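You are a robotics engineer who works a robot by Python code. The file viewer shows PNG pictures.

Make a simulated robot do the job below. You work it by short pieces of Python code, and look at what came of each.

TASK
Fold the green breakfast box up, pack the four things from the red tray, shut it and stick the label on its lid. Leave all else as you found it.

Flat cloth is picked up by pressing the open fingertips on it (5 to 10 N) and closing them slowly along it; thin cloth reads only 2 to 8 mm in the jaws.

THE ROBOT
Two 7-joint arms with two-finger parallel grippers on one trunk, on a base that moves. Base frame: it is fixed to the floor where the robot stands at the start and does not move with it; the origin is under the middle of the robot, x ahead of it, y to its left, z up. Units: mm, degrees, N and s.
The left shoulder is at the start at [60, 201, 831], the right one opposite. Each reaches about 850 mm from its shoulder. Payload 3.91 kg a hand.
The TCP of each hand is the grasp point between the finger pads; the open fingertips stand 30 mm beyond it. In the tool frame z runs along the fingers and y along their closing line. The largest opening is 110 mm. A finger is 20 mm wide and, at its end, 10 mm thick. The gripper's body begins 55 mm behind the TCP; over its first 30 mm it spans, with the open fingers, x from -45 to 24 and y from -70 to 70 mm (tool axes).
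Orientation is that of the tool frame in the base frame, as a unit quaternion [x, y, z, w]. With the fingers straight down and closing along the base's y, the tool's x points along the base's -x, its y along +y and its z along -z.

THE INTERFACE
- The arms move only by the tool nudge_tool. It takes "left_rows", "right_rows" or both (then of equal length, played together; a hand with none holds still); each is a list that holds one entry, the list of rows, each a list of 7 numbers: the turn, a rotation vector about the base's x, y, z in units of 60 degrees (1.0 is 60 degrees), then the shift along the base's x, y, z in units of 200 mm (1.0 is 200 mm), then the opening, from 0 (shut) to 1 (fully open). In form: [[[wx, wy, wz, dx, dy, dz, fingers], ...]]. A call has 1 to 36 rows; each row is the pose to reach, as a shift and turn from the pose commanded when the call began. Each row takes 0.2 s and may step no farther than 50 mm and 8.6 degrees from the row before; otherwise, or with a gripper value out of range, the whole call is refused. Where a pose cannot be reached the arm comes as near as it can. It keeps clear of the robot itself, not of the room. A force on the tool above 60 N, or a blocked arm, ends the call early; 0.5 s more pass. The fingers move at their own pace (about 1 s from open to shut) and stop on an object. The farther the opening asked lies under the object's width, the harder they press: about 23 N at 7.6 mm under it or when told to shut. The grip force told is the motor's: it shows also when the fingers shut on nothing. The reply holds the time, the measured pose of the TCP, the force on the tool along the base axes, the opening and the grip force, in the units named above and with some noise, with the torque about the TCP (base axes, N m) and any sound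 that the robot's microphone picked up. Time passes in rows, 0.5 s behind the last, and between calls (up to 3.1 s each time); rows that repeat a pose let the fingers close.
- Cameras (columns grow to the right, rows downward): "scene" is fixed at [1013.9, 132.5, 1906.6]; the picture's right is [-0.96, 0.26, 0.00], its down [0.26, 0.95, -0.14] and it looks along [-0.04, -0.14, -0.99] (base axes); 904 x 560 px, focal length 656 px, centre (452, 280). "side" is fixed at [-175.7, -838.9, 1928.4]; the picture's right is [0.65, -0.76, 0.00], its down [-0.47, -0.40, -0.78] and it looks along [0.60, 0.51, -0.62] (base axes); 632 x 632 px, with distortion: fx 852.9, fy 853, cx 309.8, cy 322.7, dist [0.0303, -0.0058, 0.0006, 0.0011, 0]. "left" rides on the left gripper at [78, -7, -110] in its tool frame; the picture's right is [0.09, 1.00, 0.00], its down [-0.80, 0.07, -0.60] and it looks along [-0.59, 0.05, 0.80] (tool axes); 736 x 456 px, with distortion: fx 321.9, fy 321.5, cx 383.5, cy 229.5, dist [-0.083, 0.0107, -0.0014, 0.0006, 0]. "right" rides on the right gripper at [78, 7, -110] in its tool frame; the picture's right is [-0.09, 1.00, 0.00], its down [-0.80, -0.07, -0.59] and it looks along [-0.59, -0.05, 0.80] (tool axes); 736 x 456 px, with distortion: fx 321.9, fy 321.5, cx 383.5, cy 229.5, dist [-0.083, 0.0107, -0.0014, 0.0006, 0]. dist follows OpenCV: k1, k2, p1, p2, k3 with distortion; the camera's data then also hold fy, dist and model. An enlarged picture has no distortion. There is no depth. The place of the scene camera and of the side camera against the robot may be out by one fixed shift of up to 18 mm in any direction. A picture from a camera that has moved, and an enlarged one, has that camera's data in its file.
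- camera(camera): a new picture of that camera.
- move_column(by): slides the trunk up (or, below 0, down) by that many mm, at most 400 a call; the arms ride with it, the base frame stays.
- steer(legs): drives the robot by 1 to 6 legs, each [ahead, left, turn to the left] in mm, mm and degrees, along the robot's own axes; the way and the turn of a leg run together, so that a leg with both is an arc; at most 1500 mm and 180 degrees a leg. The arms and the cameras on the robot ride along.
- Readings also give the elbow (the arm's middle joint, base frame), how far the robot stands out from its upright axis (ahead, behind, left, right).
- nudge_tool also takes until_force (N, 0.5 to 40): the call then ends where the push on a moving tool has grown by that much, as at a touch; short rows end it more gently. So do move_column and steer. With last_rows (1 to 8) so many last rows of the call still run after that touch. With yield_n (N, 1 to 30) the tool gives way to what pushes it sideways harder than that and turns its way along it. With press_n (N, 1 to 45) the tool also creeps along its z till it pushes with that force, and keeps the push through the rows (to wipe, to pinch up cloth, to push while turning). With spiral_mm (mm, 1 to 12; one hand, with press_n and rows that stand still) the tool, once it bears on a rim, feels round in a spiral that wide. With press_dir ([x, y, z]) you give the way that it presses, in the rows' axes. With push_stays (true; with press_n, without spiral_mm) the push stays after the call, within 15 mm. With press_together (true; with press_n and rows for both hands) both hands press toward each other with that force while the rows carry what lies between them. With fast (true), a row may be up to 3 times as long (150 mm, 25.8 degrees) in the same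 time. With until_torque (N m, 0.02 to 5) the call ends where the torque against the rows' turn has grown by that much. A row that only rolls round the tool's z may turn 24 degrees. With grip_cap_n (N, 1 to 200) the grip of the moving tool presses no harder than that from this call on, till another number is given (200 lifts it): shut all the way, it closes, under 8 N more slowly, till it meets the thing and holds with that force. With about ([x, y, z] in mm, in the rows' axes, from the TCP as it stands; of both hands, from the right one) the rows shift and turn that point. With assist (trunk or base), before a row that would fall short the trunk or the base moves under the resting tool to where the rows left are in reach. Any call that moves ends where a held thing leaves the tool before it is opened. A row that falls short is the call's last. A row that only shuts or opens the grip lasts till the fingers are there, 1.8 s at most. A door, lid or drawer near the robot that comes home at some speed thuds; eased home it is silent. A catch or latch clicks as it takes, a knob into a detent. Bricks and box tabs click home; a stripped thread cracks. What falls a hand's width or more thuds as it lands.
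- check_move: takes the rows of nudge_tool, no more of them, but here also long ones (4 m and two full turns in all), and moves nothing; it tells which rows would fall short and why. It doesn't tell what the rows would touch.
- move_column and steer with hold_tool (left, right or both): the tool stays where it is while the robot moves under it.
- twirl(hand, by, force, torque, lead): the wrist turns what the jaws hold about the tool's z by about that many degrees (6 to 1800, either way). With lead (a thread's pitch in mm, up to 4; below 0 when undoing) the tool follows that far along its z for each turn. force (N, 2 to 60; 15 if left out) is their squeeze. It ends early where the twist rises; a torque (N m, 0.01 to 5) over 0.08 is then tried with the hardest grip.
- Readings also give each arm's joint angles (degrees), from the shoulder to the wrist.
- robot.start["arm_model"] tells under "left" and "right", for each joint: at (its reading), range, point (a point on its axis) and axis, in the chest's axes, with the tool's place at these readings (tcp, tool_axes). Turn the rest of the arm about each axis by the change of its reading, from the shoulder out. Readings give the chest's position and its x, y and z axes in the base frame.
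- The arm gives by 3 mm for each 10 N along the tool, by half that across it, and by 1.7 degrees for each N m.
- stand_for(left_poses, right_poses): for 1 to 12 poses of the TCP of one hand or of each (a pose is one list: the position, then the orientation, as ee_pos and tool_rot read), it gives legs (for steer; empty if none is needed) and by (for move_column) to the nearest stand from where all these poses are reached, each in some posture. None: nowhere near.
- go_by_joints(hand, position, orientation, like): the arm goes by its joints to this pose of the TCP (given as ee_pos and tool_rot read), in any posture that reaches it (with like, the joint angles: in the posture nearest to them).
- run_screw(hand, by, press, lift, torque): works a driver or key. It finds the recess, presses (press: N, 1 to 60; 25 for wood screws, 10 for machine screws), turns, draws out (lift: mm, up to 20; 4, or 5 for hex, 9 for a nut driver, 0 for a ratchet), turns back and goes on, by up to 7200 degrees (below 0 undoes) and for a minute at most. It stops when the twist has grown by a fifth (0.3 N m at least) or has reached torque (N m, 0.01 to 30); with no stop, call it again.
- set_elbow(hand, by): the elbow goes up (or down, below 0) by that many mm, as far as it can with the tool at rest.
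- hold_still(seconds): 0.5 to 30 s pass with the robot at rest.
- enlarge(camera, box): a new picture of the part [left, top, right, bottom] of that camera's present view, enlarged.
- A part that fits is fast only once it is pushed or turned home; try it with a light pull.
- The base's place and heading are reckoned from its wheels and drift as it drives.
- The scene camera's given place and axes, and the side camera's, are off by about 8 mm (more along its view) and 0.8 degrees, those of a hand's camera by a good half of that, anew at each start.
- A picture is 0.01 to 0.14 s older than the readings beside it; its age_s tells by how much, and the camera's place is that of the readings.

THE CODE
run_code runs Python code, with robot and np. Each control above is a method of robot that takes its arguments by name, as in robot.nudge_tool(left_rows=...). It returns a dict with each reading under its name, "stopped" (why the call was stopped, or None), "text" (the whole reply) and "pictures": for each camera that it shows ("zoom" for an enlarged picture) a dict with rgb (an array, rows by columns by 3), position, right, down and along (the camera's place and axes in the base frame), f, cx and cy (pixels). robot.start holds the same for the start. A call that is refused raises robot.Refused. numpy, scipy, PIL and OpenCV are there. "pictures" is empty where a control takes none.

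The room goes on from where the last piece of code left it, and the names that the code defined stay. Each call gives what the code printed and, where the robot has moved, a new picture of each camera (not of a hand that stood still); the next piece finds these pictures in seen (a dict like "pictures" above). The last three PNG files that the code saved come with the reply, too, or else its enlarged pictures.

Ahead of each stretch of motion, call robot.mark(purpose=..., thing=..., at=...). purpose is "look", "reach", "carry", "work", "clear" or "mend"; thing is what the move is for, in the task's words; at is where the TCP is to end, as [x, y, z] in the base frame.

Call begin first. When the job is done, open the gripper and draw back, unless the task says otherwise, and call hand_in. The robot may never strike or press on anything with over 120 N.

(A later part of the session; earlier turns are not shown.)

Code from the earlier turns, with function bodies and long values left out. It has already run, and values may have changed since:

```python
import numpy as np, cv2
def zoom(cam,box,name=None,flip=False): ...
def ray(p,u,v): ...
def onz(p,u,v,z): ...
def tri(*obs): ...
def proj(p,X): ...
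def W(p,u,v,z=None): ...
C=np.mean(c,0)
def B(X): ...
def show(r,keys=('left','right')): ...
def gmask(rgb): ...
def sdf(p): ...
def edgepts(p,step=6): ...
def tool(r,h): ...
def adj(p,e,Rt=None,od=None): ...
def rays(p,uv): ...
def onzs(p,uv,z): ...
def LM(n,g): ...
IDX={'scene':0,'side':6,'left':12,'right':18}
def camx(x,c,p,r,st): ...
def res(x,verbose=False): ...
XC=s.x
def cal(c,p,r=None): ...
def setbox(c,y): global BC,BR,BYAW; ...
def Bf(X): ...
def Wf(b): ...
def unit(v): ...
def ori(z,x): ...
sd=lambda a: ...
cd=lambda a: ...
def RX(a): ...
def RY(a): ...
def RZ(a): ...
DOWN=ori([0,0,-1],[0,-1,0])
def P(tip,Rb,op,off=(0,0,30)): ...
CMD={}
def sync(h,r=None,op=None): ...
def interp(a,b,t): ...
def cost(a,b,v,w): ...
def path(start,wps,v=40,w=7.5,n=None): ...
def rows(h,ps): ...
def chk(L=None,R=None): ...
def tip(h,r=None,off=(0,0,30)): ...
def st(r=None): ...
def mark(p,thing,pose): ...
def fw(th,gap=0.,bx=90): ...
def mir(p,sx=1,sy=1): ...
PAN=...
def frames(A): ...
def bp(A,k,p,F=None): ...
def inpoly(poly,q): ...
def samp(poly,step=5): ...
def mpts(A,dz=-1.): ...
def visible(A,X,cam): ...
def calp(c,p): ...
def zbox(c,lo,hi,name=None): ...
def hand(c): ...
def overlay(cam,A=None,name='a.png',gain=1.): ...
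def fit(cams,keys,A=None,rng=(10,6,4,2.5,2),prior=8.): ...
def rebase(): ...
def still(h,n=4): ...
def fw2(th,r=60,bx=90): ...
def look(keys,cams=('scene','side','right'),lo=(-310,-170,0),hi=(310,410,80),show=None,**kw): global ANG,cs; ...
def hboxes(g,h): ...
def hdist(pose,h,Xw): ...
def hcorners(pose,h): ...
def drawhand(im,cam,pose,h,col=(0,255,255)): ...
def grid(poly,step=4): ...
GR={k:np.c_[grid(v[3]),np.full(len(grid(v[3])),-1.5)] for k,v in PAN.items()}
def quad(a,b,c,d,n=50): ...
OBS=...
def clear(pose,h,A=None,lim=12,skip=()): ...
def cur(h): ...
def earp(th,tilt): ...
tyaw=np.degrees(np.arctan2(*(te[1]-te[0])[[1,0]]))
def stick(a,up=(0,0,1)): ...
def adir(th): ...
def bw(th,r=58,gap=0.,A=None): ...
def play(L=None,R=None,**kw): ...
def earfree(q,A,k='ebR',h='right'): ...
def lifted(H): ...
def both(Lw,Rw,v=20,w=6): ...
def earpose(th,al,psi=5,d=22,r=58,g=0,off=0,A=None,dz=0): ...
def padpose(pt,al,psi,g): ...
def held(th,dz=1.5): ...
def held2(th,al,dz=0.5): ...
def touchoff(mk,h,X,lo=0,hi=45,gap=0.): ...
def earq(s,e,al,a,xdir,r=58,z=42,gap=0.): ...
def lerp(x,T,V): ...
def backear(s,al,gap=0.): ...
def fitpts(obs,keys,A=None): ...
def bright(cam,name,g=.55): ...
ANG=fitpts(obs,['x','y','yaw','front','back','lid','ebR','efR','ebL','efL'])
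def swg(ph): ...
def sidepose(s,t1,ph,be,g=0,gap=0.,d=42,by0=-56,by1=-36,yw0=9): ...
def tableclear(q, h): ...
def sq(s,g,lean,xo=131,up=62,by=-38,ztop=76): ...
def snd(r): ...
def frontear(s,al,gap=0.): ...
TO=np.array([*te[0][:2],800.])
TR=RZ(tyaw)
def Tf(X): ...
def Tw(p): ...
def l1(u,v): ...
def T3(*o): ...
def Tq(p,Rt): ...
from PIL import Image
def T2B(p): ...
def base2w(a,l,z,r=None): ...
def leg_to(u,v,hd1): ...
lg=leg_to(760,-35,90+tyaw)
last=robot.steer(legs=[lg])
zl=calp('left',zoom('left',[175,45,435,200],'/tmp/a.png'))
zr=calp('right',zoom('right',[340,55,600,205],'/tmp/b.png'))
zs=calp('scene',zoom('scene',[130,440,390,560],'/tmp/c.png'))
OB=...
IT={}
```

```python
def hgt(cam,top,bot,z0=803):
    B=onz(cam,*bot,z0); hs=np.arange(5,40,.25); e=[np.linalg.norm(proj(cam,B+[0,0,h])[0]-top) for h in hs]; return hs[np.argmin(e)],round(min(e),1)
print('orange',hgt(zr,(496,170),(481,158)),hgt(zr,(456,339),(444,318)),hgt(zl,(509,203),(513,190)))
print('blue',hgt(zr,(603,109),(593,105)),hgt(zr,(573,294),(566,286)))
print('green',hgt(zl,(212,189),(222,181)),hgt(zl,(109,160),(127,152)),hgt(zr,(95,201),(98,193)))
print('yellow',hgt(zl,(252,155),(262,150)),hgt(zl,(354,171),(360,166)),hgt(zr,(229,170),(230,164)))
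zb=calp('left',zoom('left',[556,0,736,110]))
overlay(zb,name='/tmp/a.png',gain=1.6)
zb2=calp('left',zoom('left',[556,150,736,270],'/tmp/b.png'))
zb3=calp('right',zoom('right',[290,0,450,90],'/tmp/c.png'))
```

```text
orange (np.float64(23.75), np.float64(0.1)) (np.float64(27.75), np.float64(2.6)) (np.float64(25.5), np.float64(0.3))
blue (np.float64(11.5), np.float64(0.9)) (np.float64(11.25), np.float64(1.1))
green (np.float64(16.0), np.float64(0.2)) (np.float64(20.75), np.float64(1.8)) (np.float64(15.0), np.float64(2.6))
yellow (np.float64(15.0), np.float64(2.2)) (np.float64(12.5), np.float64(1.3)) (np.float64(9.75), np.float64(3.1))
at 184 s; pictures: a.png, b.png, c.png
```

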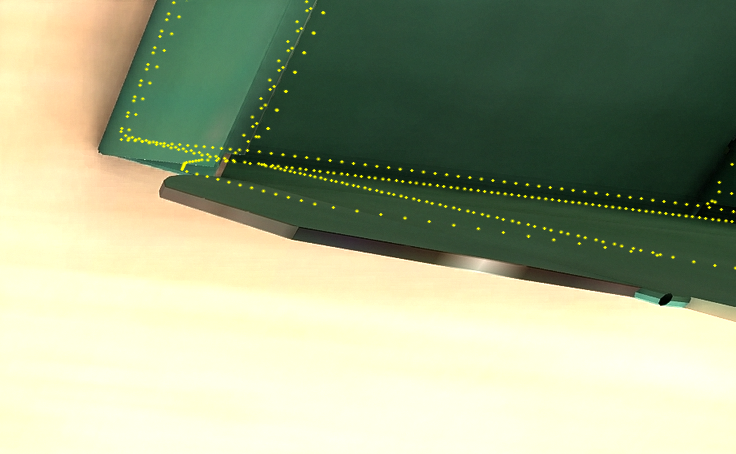

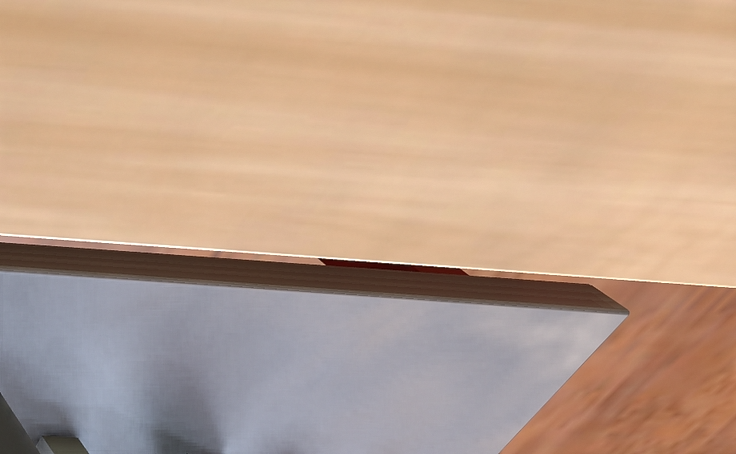

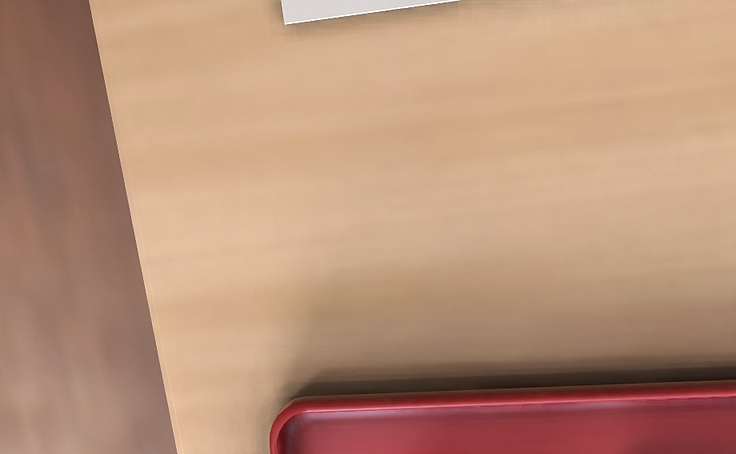

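```python
print('box corner',Bf(onz(zb,98,152,801.5)))
print('table rear edge',Tf(onz(zb2,0,235,800)),Tf(onz(zb2,735,287,800)))
print('table right edge',Tf(onz(zb3,90,0,800)),Tf(onz(zb3,178,453,800)))
print('card foot',Tf(onz(zb3,284,24,802)),Tf(onz(zs,77,192,802)))
# table edges by the scene camera
sc=calp('scene',robot.camera(camera='scene')['pictures']['scene'])
print([Tf(onz(sc,u,v,800)) for u,v in[(96,248),(129,555),(868,525),(650,557),(768,129)]])
print(C)
```

```text
box corner [131.8  90.   -1.1]
table rear edge [499.6 678.4   0. ] [ 66.  677.6   0. ]
table right edge [1180.5  353.     0. ] [1180.7  475.7    0. ]
card foot [1126.1  364.1    2. ] [1120.3  355.9    2. ]
[array([1173. ,   -0.3,    0. ]), array([1177.1,  505.9,    0. ]), array([ -0.2, 674.1,   0. ]), array([356.5, 659.1,   0. ]), array([0., 0., 0.])]
[742.2 -31.6 809. ]
at 184 s; pictures: none, as the robot has not moved
```

```python
for k in IT: IT[k]['W']=Tw(IT[k]['c']); IT[k]['wyaw']=IT[k]['yaw']+tyaw
GM=np.eye(3); GT=np.zeros(3)
def calp(c,p):
    if c in('left','right'): return adj(p,XC[IDX[c]:IDX[c]+6],tool(last,c)[1])
    q=adj(p,XC[IDX[c]:IDX[c]+6]); q['position']=GM@q['position']+GT
    for k in('right','down','along'): q[k]=GM@q[k]
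    return q
def shiftworld(d,dyaw,c=None):
    global GM,GT,TO,TR,tyaw
    c=BC.copy() if c is None else c; M=RZ(dyaw); t=c-M@c+np.r_[d[:2],0]
    GM=M@GM; GT=M@GT+t; setbox(M@BC+t,BYAW+dyaw); TO=M@TO+t; tyaw+=dyaw; TR=RZ(tyaw)
    for k in OBS: OBS[k]=OBS[k]@M.T+t
shiftworld(TR@[3.8,4.7,0],0.2)
def PT(tipT,Rt,op):
    Rw=TR@Rt; return (Tw(tipT)-Rw@np.array([0,0,30.]),Rw,float(op))
def grasp(k,z,op,dl=0,dw=0):
    Rz=RZ(IT[k]['wyaw']); c=IT[k]['W'].copy(); c[2]=800+z; c=c+Rz@[dw,dl,0]; Rw=Rz@DOWN
    return (c-Rw@[0,0,30.],Rw,float(op))
for k in IT: print(k,Tf(IT[k]['W']))
Lg=grasp('orange',60,66,dl=4); Rg=grasp('green',60,74,dl=-3)
Lp=path(CMD['left'],[grasp('orange',230,70,dl=-25),Lg],v=42); Rp=path(CMD['right'],[grasp('green',230,78,dl=-25),Rg],n=len(Lp),v=42)
print(len(Lp),len(Rp)); chk(Lp+[grasp('orange',30,66,dl=4),grasp('orange',7,66,dl=4)],Rp+[grasp('green',30,74),grasp('green',7,74)])
print(robot.start['arm_model']['left'])
```

```text
green [1091.8  553.9   13.9]
yellow [1009.3  548.4    9.6]
orange [870.7 562.   21.7]
blue [815.5 539.9   9. ]
9 9
every row is in reach
{'at': [-22.57, 26.11, -0.21, 51.73, -19.51, 108.96, 17.08], 'range': [[-129.0, 129.0], [-84.0, 118.0], [-147.0, 147.0], [2.0, 152.0], [-164.0, 164.0], [-115.0, 115.0], [-172.0, 172.0]], 'point': [[58.8, 146.3, -150.9], [58.6, 201.5, 0.3], [99.6, 216.6, 91.8], [195.4, 251.9, 305.2], [285.6, 224.2, 337.9], [477.2, 165.3, 407.3], [477.4, 165.3, 337.3]], 'axis': [[-0.0016, 0.343, 0.9394], [0.3844, 0.8674, -0.316], [-0.4049, -0.1493, -0.9021], [0.3813, 0.8692, -0.315], [-0.9033, 0.2777, -0.3272], [0.2936, 0.9559, 0.0007], [-0.0024, 0.0, 1.0]], 'slides': [False, False, False, False, False, False, False], 'tcp': [477.7, 165.3, 202.3], 'tool_axes': [[-1.0, 0.0, -0.0024], [0.0, 1.0, 0.0], [0.0024, 0.0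, -1.0]]}
at 184 s; pictures: scene, side
```

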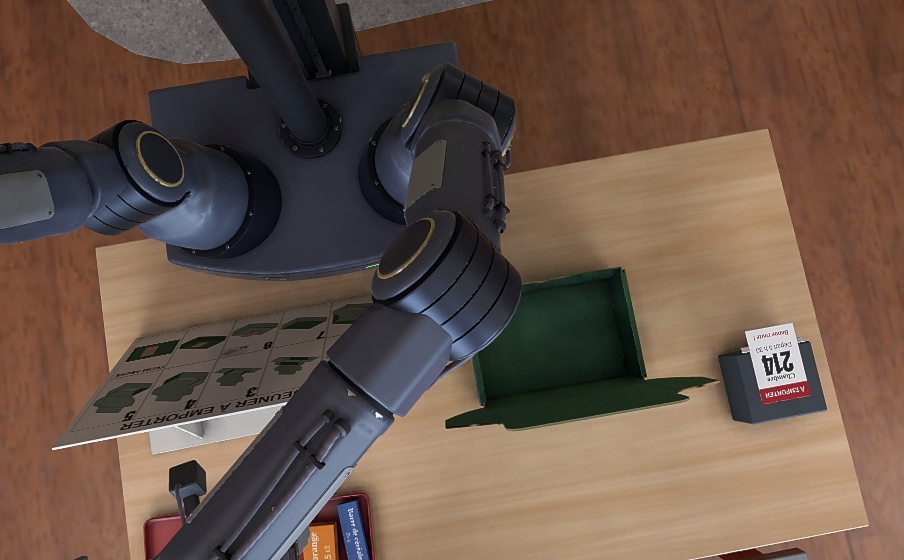

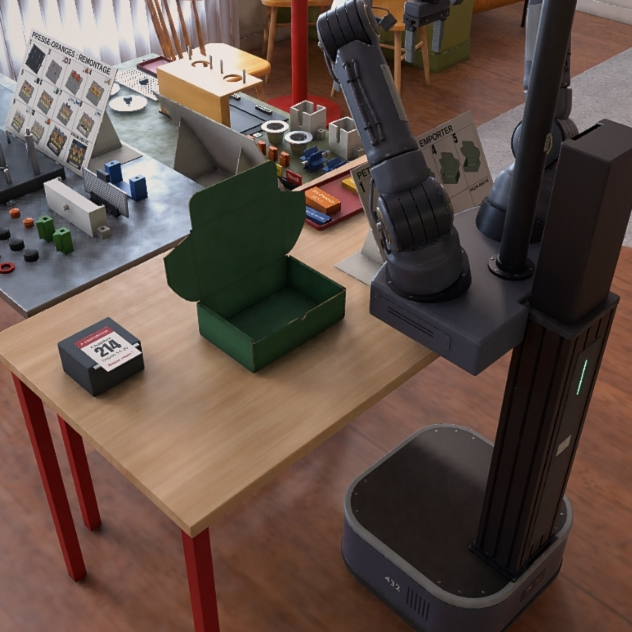

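```python
def grasp(k,z,op,dl=0,dw=0,t=10):
    Rz=RZ(IT[k]['wyaw']); c=IT[k]['W'].copy(); c[2]=800+z; c=c+Rz@[dw,dl,0]; Rw=Rz@RX(t)@DOWN
    return (c-Rw@[0,0,30.],Rw,float(op))
Lp=path(CMD['left'],[grasp('orange',230,70,dl=-30),grasp('orange',85,58,dl=0)],v=42); Rp=path(CMD['right'],[grasp('green',230,78,dl=-30),grasp('green',85,72,dl=-3,t=6)],n=len(Lp),v=42)
mark('reach','juice and compote on the red tray',grasp('orange',10,58))
r=play(Lp,Rp)
print('elbows',Tf(last['left_elbow']),Tf(last['right_elbow']),'chest',Tf(last['chest position']))
zl2=hand('left'); zr2=hand('right')
def drawit(cam,name,hs={'orange':27,'blue':14,'green':20,'yellow':16}):
    im=cam['rgb'].copy()
    for k,d in IT.items():
        c=d['W'].copy(); c[2]=800+d.get('top',hs[k]); X=[c+RZ(d['wyaw'])@[a*d['w']/2,b*d['l']/2,0] for a,b in[(1,-1),(-1,-1),(-1,1),(1,1)]]
        for u in proj(cam,X):
            if np.all(abs(u)<2000): cv2.circle(im,(int(u[0]),int(u[1])),3,(0,255,255),1,cv2.LINE_AA)
    Image.fromarray(im).save(name)
drawit(zl2,'/tmp/a.png'); drawit(zr2,'/tmp/b.png')
```

```text
t=186.3 stopped=None
   l tip [414.6 282.2  82.8] F [ 0.8  0.3 -0.2] T [0.0, -0.02, -0.02] op 57.7 gf 0.0 [-24, 80, 12, 49, -41, 58, 44]
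   r tip [635.5 273.7  84.1] F [0.2 0.1 0. ] T [-0.0, 0.02, -0.02] op 72.1 gf 0.0 [4, 55, -16, 72, -8, 44, 4]
   {"left joints allow a turn about the tool's z of": [220.0, -140.0], "right joints allow a turn about the tool's z of": [200.0, -200.0]}
elbows [664.7 315.7 447.9] [1046.   286.4  519.3] chest [757.7 -42.1 346. ]
at 186 s; pictures: scene, right, left, side, a.png, b.png
```

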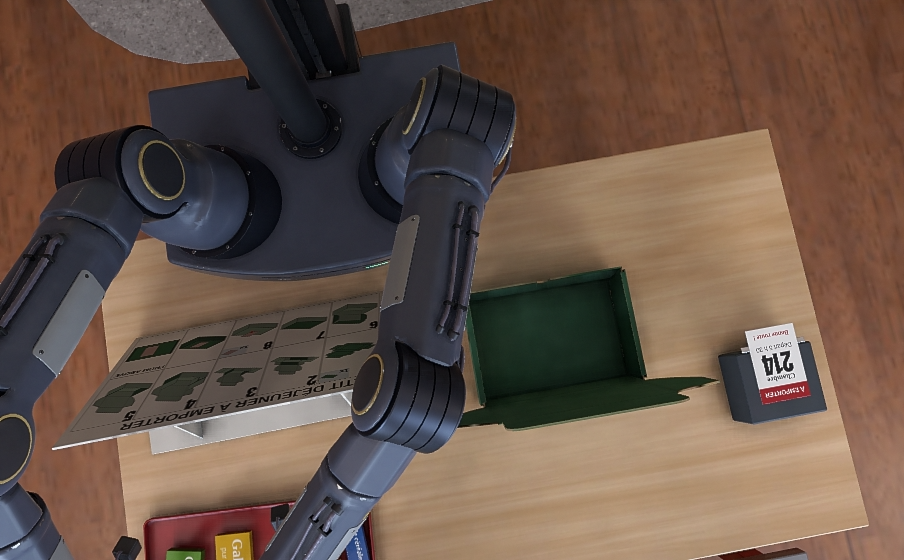

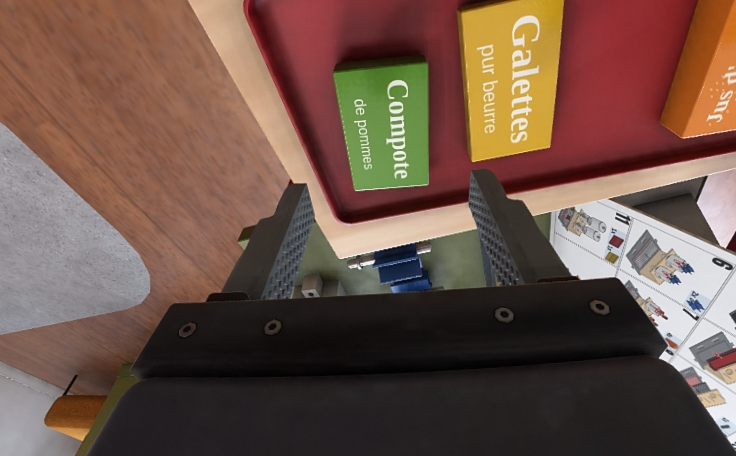

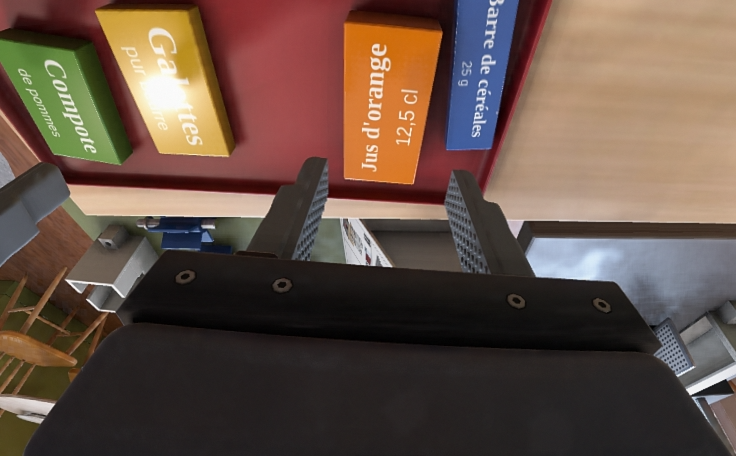

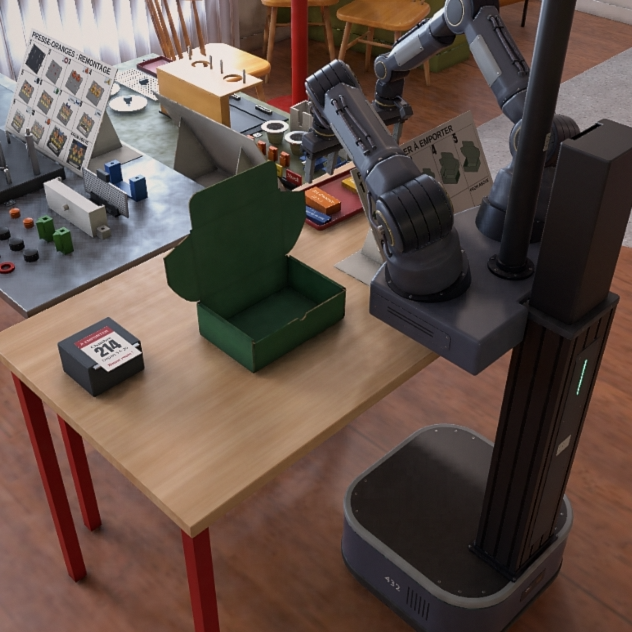

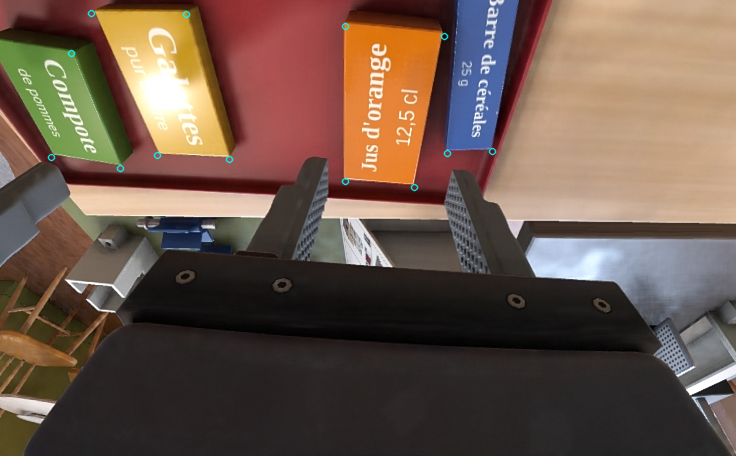

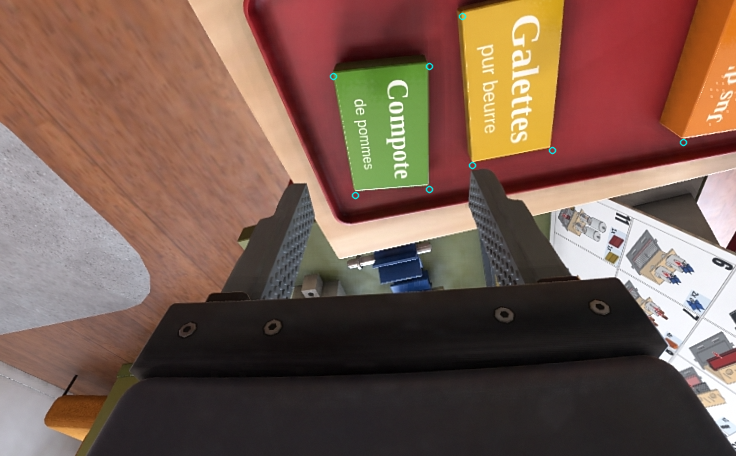

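```python
def trin(*obs):
    A=np.zeros((3,3));b=np.zeros(3);X=tri(*obs)[0]
    for p,u,v in obs:
        o,d=ray(p,u,v);M=(np.eye(3)-np.outer(d,d))/np.sum((X-o)**2);A+=M;b+=M@o
    return np.linalg.solve(A,b)
NL={'orange':[(345,23),(442,30),(414,183),(345,178)],'blue':[None,None,(491,149),(447,149)],'yellow':[(96,10),(188,12),(228,156),(159,153)],'green':[None,(76,50),(122,164),(54,153)]}
NR={'green':[(334,73),(428,62),(428,184),(354,190)],'yellow':[(463,11),None,(550,146),(472,161)],'orange':[None,None,None,(683,137)],'blue':[None]*4}
for k in OB:
    for i in range(4):
        o=[(zl,*OB[k][0][i]),(zr,*OB[k][1][i])]; n=[(c,*q[k][i]) for c,q in((zl2,NL),(zr2,NR)) if q[k][i]]
        print(k,i,Tf(trin(*o,*n)),Tf(tri(*n)[0]) if len(n)==2 else '', Tf(tri(o[0],n[0])[0]) if n and n[0][0] is zl2 else '', Tf(tri(o[1],n[-1])[0]) if n and n[-1][0] is zr2 else '')
print('table corner',Tf(tri((zl2,83,214),(zr2,339,259))[0]))
print(hgt(zl2,(122,164),(132,149)),hgt(zl2,(228,156),(235,148)),hgt(zr2,(683,137),(661,121)),hgt(zl2,(345,23),(348,11)))
```

```text
green 0 [1109.7  506.6   14. ]   [1109.1  506.1   18.4]
green 1 [1056.   517.1   15.8] [1056.   517.1   15.9] [1055.1  516.5   16.6] [1058.7  502.    66.7]
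green 2 [1074.2  599.7   15.9] [1074.3  599.6   16.1] [1071.   597.3   19.3] [1074.2  606.8    5.6]
green 3 [1128.   588.5   15.5] [1128.2  588.4   15.6] [1124.7  587.    18.5] [1128.5  590.6   12.9]
yellow 0 [1032.3  498.    12.8] [1032.1  498.    13. ] [1031.5  497.6   13.4] [1035.9  493.4   34.2]
yellow 1 [978.3 502.9  13. ]  [976.6 501.4  15.5] 
yellow 2 [986.1 595.1  14.4] [986.3 595.   14.6] [981.3 589.1  23.2] [984.3 599.8   8. ]
yellow 3 [1040.2  592.2   13.1] [1040.2  592.    13.3] [1038.5  591.    15.6] [1039.1  599.2    1.4]
orange 0 [891.7 509.2  23.9]  [891.3 508.6  23.8] 
orange 1 [842.1 513.   22.4]  [841.3 514.4  16.2] 
orange 2 [850.7 613.2  22.6]  [850.7 609.3  27.4] 
orange 3 [900.2 607.   25.2] [900.2 606.5  25.4] [899.7 605.5  27.4] [900.6 607.7  25.4]
blue 0 [834.2 487.7   9.2]   
blue 1 [802.6 486.8   8.6]   
blue 2 [797.2 590.9  11. ]  [797.9 588.3  14.2] 
blue 3 [827.7 593.6   8. ]  [828.5 590.1  13. ] 
table corner [1178.2  673.2   -2.8]
(np.float64(17.0), np.float64(3.3)) (np.float64(11.75), np.float64(1.7)) (np.float64(23.75), np.float64(0.6)) (np.float64(24.25), np.float64(2.2))
at 186 s; pictures: none, as the robot has not moved
```

```python
NEW={'green':[(1109.5,506),(1056,517),(1074.2,599.6),(1128,588.4)],'yellow':[(1032.2,498),(978.3,502.5),(986,595),(1040.2,592)],
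'orange':[(891.5,508.6),(842,512.5),(850.7,611),(900.2,606.6)],'blue':[(834.3,486),(803,485),(797.7,589),(828.5,590.5)]}
for k,top in zip(NEW,(16,13.3,25,12)):
    X=np.array(NEW[k]); w=(X[0]-X[1]+X[3]-X[2])/2; l=(X[2]-X[1]+X[3]-X[0])/2
    IT[k].update(W=Tw([*X.mean(0),top]),w=np.linalg.norm(w),l=np.linalg.norm(l),wyaw=np.degrees(np.arctan2(-l[0],l[1]))+tyaw,top=top); print(k,X.mean(0),IT[k]['w'],IT[k]['l'],IT[k]['wyaw']-tyaw)
Lp=[grasp('orange',z,57,dl=2,dw=.7) for z in(58,38,24,15,11)]
Rp=[grasp('green',z,70,dl=0,t=6) for z in(58,36,20,10,5.5)]
r=play(Lp,Rp)
print(Tf(Wf(tip('left'))),Tf(Wf(tip('right'))),'elbows',Tf(last['left_elbow']),Tf(last['right_elbow']))
```

```text
green [1091.9  552.8] 54.78624371135511 84.51610793215694 -12.539837440697728
yellow [1009.2  546.9] 54.179931709074786 93.5798322289584 -4.811945349280464
orange [871.1 559.7] 49.67366002218882 98.63443871184141 -5.060320898238263
blue [815.9 537.6] 31.07515084436433 104.39762928342769 3.0474020775362343
t=187.7 stopped=None
   l tip [416.7 279.2  16. ] F [ 0.5 -1.  12.5] T [-0.02, 0.42, 0.07] op 57.1 gf 0.1 [-23, 87, 10, 46, -42, 53, 45]
   r tip [636.6 275.3   3.2] F [-1.1 -1.1  2.9] T [-0.04, 0.16, 0.05] op 70.0 gf 0.8 [8, 65, -16, 68, -8, 37, 3]
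   {"left joints allow a turn about the tool's z of": [220.0, -140.0], "right joints allow a turn about the tool's z of": [200.0, -200.0]}
[871.7 559.8  18.6] [1091.4  552.8    5.8] elbows [678.8 325.1 402.3] [1048.7  315.   468.3]
at 188 s; pictures: scene, right, left, side
```

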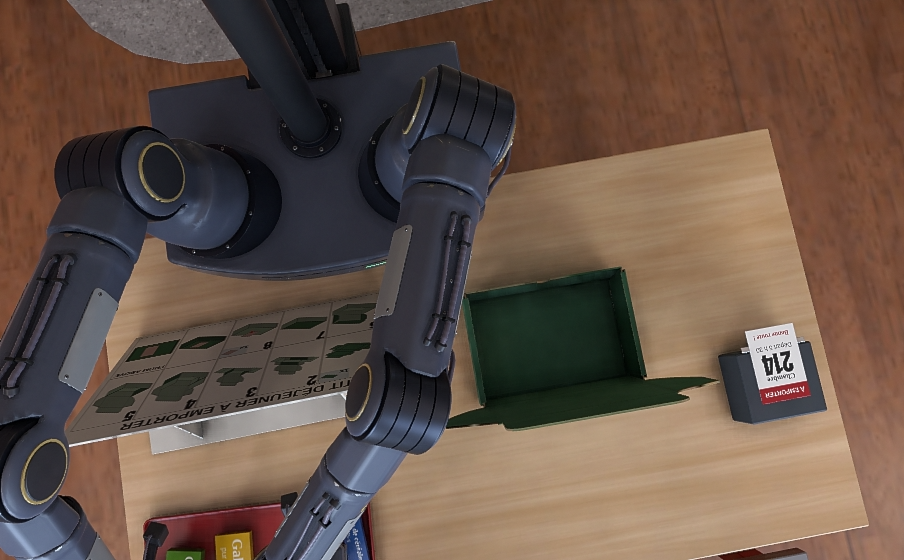

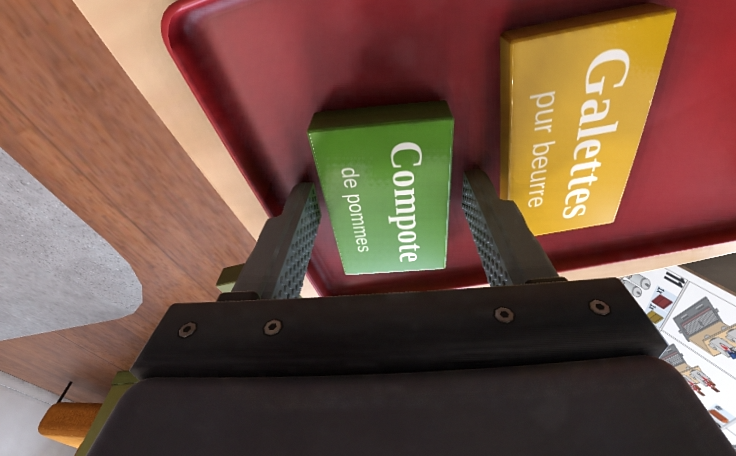

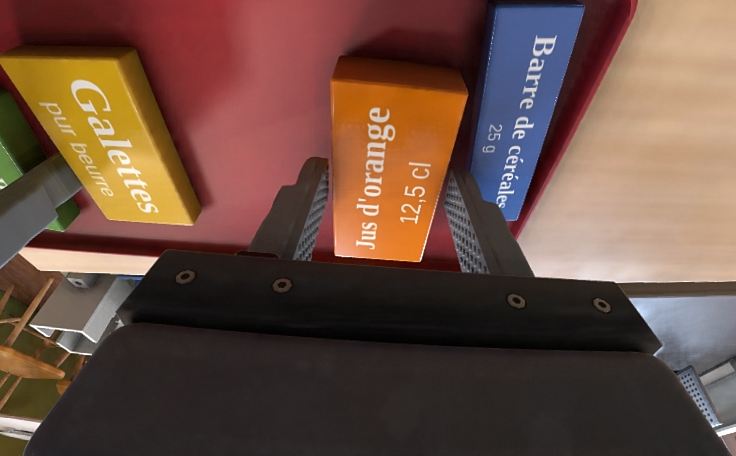

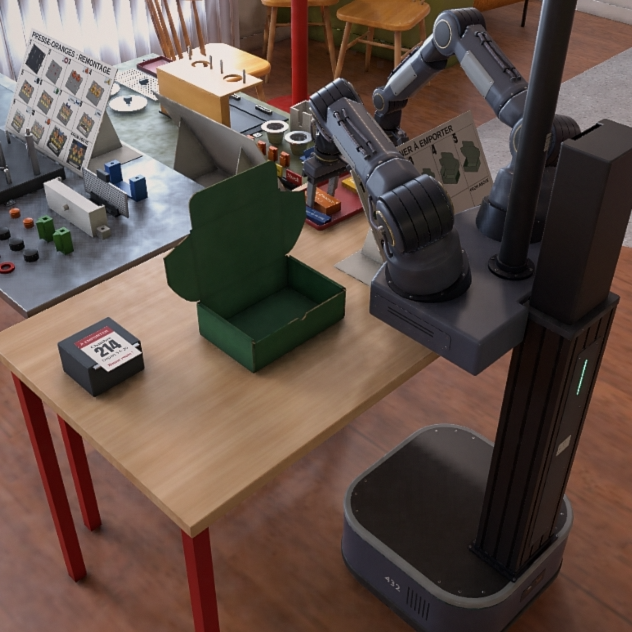

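```python
Lp=[grasp('orange',19.3,57,dl=1,dw=.7)]+[grasp('orange',19.3,42,dl=1,dw=.7)]*3
Rp=[grasp('green',7,70,t=6)]+[grasp('green',7,47,t=6)]*3
r=play(Lp,Rp)
print(Tf(Wf(tip('left'))),Tf(Wf(tip('right'))))
```

```text
t=189.0 stopped=None
   l tip [416.4 277.2  17. ] F [0.7 1.1 0.3] T [0.0, 0.0, 0.04] op 49.6 gf 22.9 [-23, 87, 10, 47, -41, 52, 45]
   r tip [637.2 278.3   3. ] F [-1.1 -0.7 -0.1] T [0.01, 0.01, -0.03] op 54.0 gf 22.6 [8, 64, -16, 68, -8, 37, 3]
   {'left_mean force': [0.06, 0.42, -0.04], 'right_mean force': [0.24, 0.23, 0.14], "left joints allow a turn about the tool's z of": [220.0, -140.0], "right joints allow a turn about the tool's z of": [200.0, -200.0]}
[871.3 557.8  19.6] [1092.1  555.7    5.6]
at 189 s; pictures: scene, right, left, side
```

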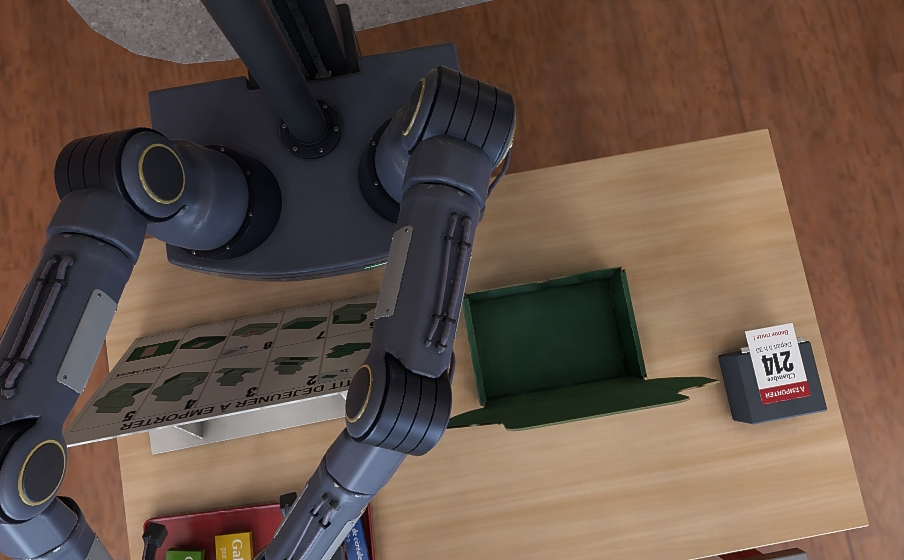

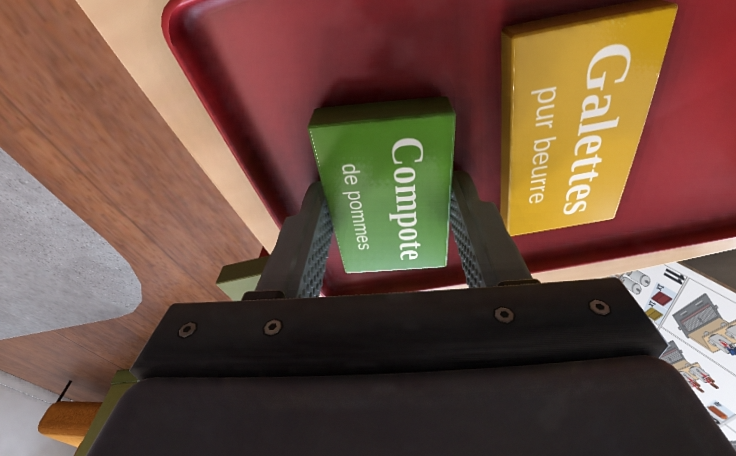

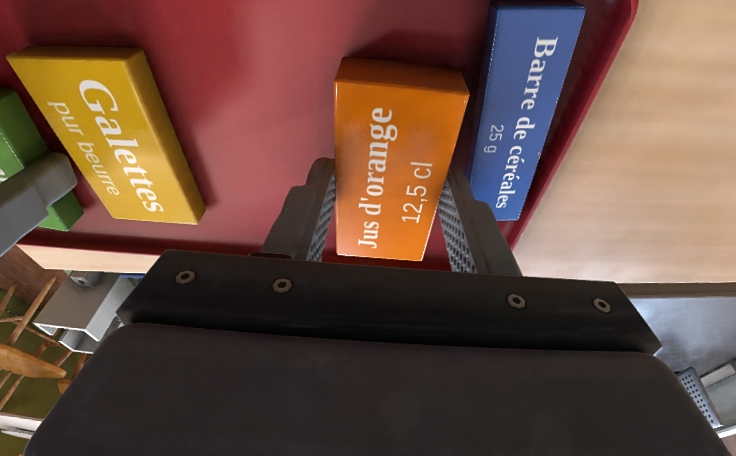

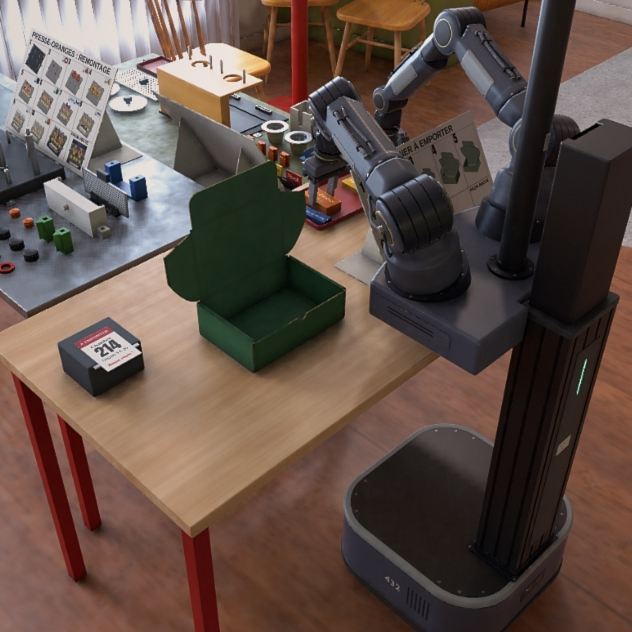

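```python
HELD={}
def hold(h,k):
    t,Rm=tool(last,h); d=IT[k]; c=d['W'].copy(); Rz=RZ(d['wyaw'])
    tp=t+Rm@[0,0,30.]; c=c+Rz[:,0]*((tp-c)@Rz[:,0]); H={'orange':25,'green':18,'yellow':13,'blue':12}[k]; c[2]=804.5
    g=np.array([[x,y,z] for x in np.linspace(-d['w']/2,d['w']/2,7) for y in np.linspace(-d['l']/2,d['l']/2,11) for z in(0,H)])
    HELD[h]=dict(k=k,c=(c-t)@Rm,R=Rm.T@Rz,pts=(c+g@Rz.T-t)@Rm)
def put(h,b,yaw,op):
    """hand pose that has the held thing's underside middle at box-frame b, turned by yaw"""
    d=HELD[h]; Rw=BR@RZ(yaw)@d['R'].T; return (Wf(b)-Rw@d['c'],Rw,float(op))
def putT(h,p,yaw,op): return put(h,T2B(p),yaw+tyaw-BYAW,op)
from scipy.spatial import cKDTree
def iclear(pose,h,lim=25):
    X=HELD[h]['pts']@pose[1].T+pose[0]; tr=cKDTree(X); F=frames(ANG); o=[]
    for k,Y in list({k:Wf(bp(ANG,k,GR[k],F)) for k in PAN}.items())+list(OBS.items()):
        d=tr.query(Y)[0].min()
        if d<lim: o.append('%s %.0f'%(k,d))
    return o
hold('left','orange'); hold('right','green')
print(Tf(BC),Tf(OBS['card']).min(0),Tf(OBS['card']).max(0))
Lw=[putT('left',[871,556,70],-5,42),putT('left',[835,505,200],-4,42),putT('left',[745,415,290],-2,42),putT('left',[665,310,300],0,42),putT('left',[560,272,270],0,42),putT('left',[430,275,200],0,42),put('left',[-72,10,120],0,42)]
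Lp=[putT('left',[871,559,20],-5,42)]+path(putT('left',[871,559,20],-5,42),Lw,v=45)
Rw=[putT('right',[1092,550,70],-12,47),putT('right',[1060,500,210],-8,47),putT('right',[980,430,295],-4,47),putT('right',[860,370,305],0,47)]
Rp=[putT('right',[1092,553,18],-12.5,47)]+path(putT('right',[1092,553,18],-12.5,47),Rw,n=len(Lp)-1)
print(len(Lp))
for a,b in zip(Lp,Rp): print(Tf(a[0]).round(),clear(a,'left',lim=30),iclear(a,'left',35),'|',clear(b,'right',lim=30),iclear(b,'right',35),round(np.linalg.norm(a[0]-b[0])))
chk(Lp+path(Lp[-1],[put('left',[-72,25,0],0,42)]),Rp)
```

```text
[451.  286.6   2.6] [701.4 162.   -0. ] [1121.1  312.2  262.3]
20
[870. 552.  65.] [] [] | ['table/tip- 18'] [] 222
[870. 549. 109.] [] [] | [] [] 224
[861. 535. 149.] [] [] | [] [] 237
[850. 520. 189.] [] [] | [] [] 248
[839. 504. 229.] [] [] | [] [] 259
[819. 482. 260.] [] [] | [] [] 277
[794. 457. 286.] [] [] | [] [] 300
[768. 431. 311.] [] [] | [] [] 323
[742. 405. 335.] [] [] | [] [] 347
[716. 370. 338.] [] [] | [] [] 363
[689. 335. 342.] [] ['card 35'] | [] [] 379
[661. 302. 344.] [] [] | [] [] 397
[621. 287. 332.] [] [] | [] [] 418
[581. 272. 321.] [] [] | [] [] 441
[541. 266. 304.] [] [] | [] [] 460
[502. 266. 283.] [] [] | [] [] 473
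[463. 267. 262.] [] [] | [] [] 488
[426. 270. 239.] [] [] | [] [] 502
[403. 280. 203.] [] [] | [] [] 507
[379. 291. 167.] [] ['lid 32'] | [] [] 516
every row is in reach
at 189 s; pictures: scene, side
```

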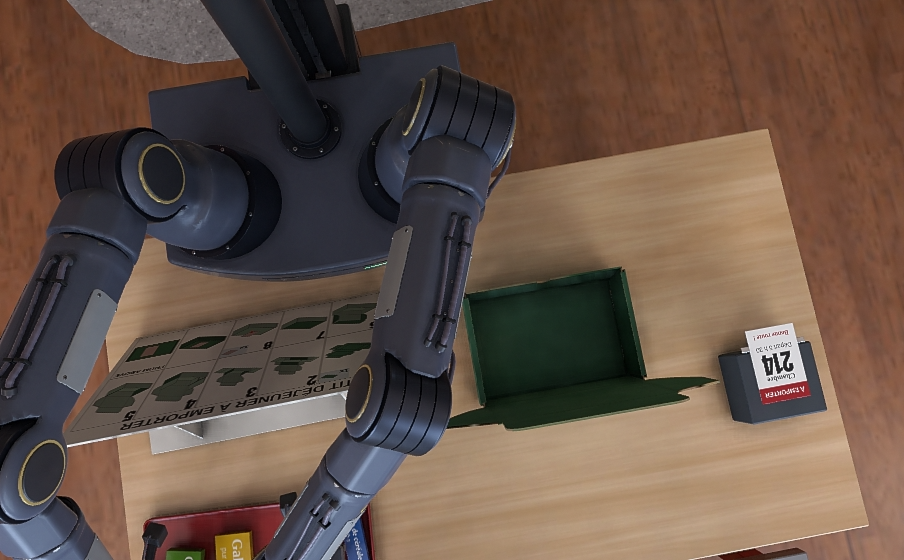

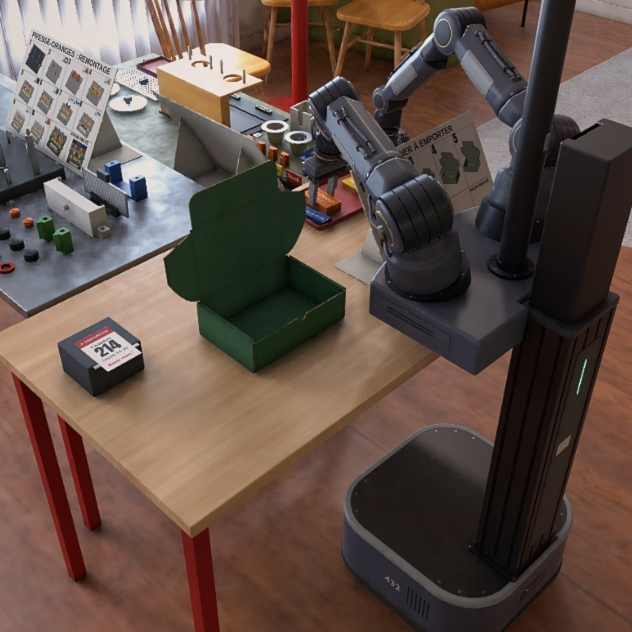

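```python
mark('carry','orange juice into the green breakfast box',put('left',[-72,25,0],0,42))
r=play(Lp,Rp)
print('elbows',Tf(last['left_elbow']),Tf(last['right_elbow']))
A0=dict(ANG)
look(['x','y','yaw'],cams=('left',),show=[0],rng=(8,5,3,2))
```

```text
t=194.3 stopped=None
   l tip [-71.3   9.1 135.5] F [-0.7 -0.8 -0.8] T [-0.01, -0.02, -0.01] op 49.6 gf 22.7 [20, 16, -16, 126, -19, 20, -20]
   r tip [410.8  88.1 303.4] F [-1.2  0.5 -1.4] T [-0.01, 0.03, 0.03] op 54.0 gf 22.7 [-35, 18, -11, 106, -20, 61, 33]
   {"left joints allow a turn about the tool's z of": [190.0, -270.0], "right joints allow a turn about the tool's z of": [210.0, -220.0]}
elbows [416.2 101.9 640.6] [1014.2   96.5  667.3]
{'x': 2.1, 'y': -1.8, 'yaw': 0.3} n [395] med 0.57
at 194 s; pictures: scene, right, left, side, a.png
```

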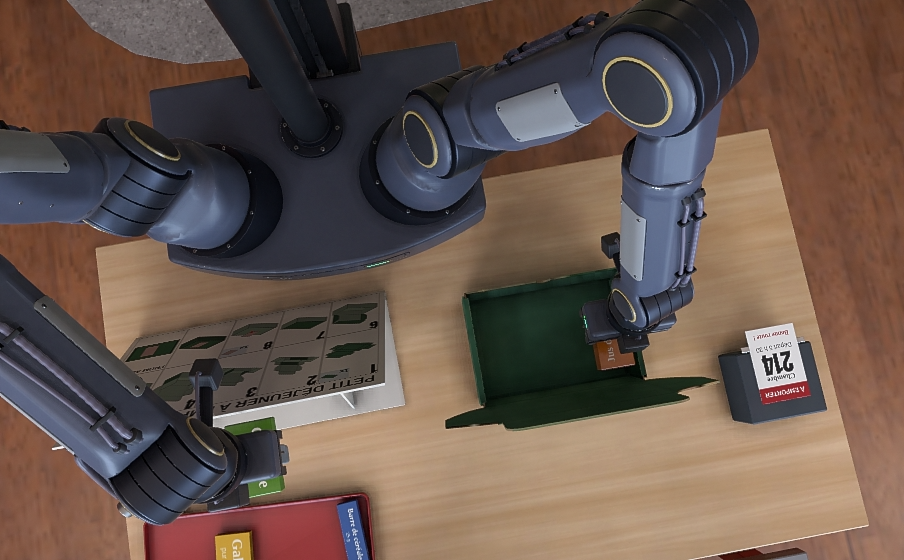

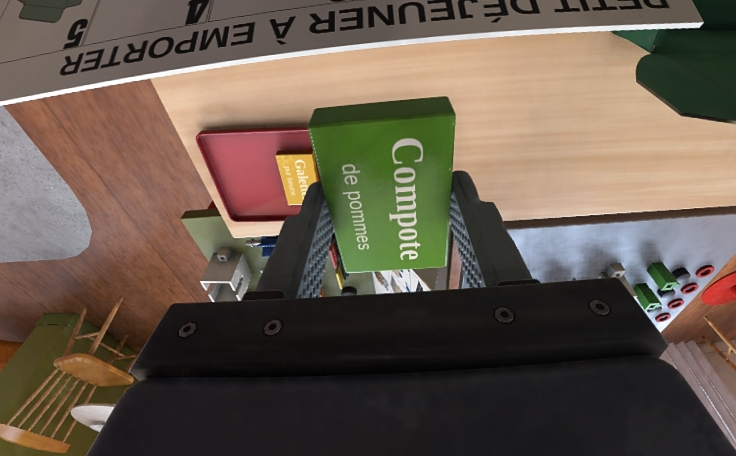

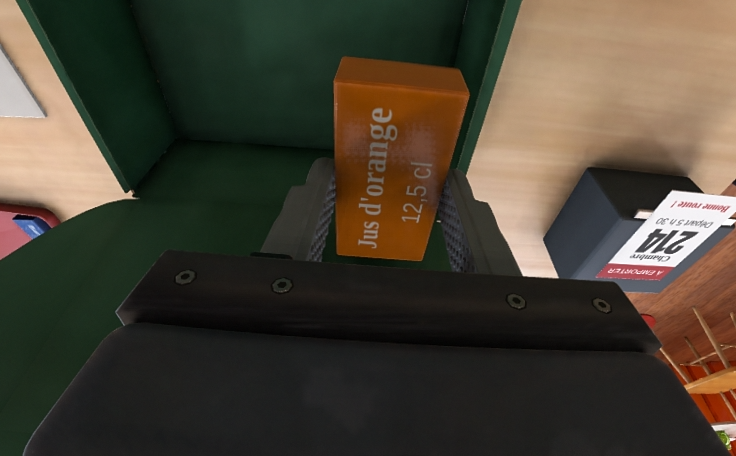

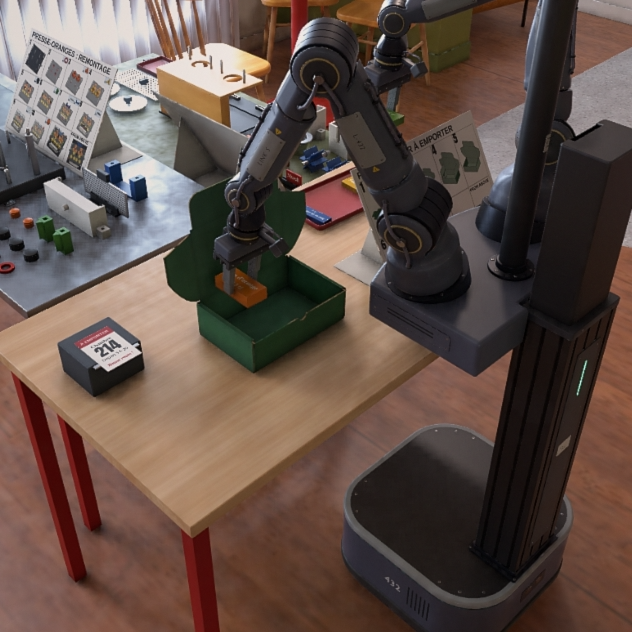

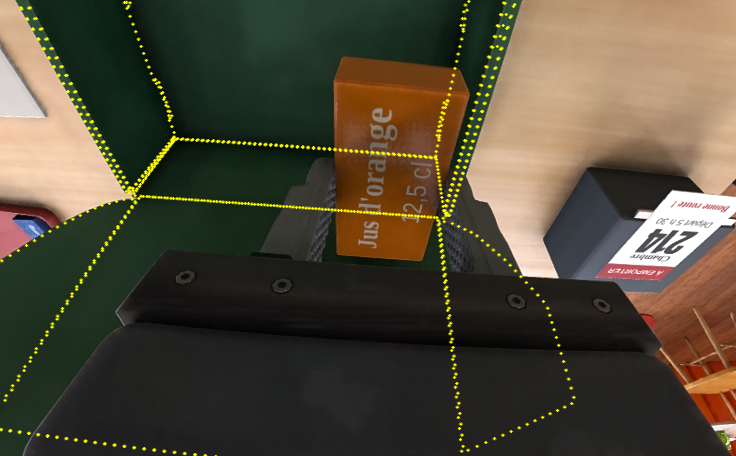

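```python
ANG.update(x=1.,y=-1.5,yaw=0.1); shiftworld(BR@[1,-1.5,0],0.1); ANG.update(x=0.,y=0.,yaw=0.)
Lp=path(CMD['left'],[put('left',[-71,22,70],0,42),put('left',[-71,25,22],0,42)],v=34)+[put('left',[-71,25,9],0,42)]
for a in Lp+[put('left',[-71,25,0],0,57)]: print(clear(a,'left'),iclear(a,'left',12))
r=play(Lp)
r=play([put('left',[-71,25,z],0,42) for z in(5,1,-3,-6)],until_force=3)
print(Bf(cur('left')[0]+cur('left')[1]@HELD['left']['c']))
```

```text
[] []
[] []
[] ['back 11']
[] ['floor 11', 'back 11']
['ebL/fin+ 10', 'outL/fin+ 11', 'outL/mnt+ 10', 'spL/fin+ 5', 'spL/mnt+ 6', 'inL/fin+ 5', 'inL/mnt+ 6'] ['floor 2', 'back 10']
t=195.6 stopped=None
   l tip [-72.9  25.7  23.5] F [-0.1  0.1 -2.1] T [0.01, 0.0, 0.01] op 49.6 gf 22.9 [25, 38, -16, 121, -19, 1, -19]
   r tip [409.7  89.1 303.9] F [ 0.9 -0.4 -0.4] T [-0.01, -0.01, 0.02] op 54.0 gf 22.4 [-36, 18, -11, 106, -20, 61, 33]
   {"left joints allow a turn about the tool's z of": [210.0, -290.0]}
t=196.8 stopped=stopped in row 4 (left hand): the force on the tool changed by as much as was asked; the commanded pose now lies on the row's line, as far along as the tool got
   l tip [-69.1  21.6  16.3] F [-0.2  0.3  0.7] T [0.01, -0.02, -0.03] op 49.6 gf 22.8 [24, 40, -16, 122, -18, 0, -18]
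   r tip [409.8  89.3 303.8] F [-0.8 -0.1 -0.8] T [0.0, -0.01, -0.02] op 54.0 gf 22.6 [-36, 18, -11, 106, -20, 61, 33]
   {"left joints allow a turn about the tool's z of": [300.0, -360.0], 'stopped in row 4 (left hand)': "the force on the tool changed by as much as was asked; the commanded pose now lies on the row's line, as far along as the tool got"}
[-69.1  23.4   1.2]
at 197 s; pictures: scene, left, side
```

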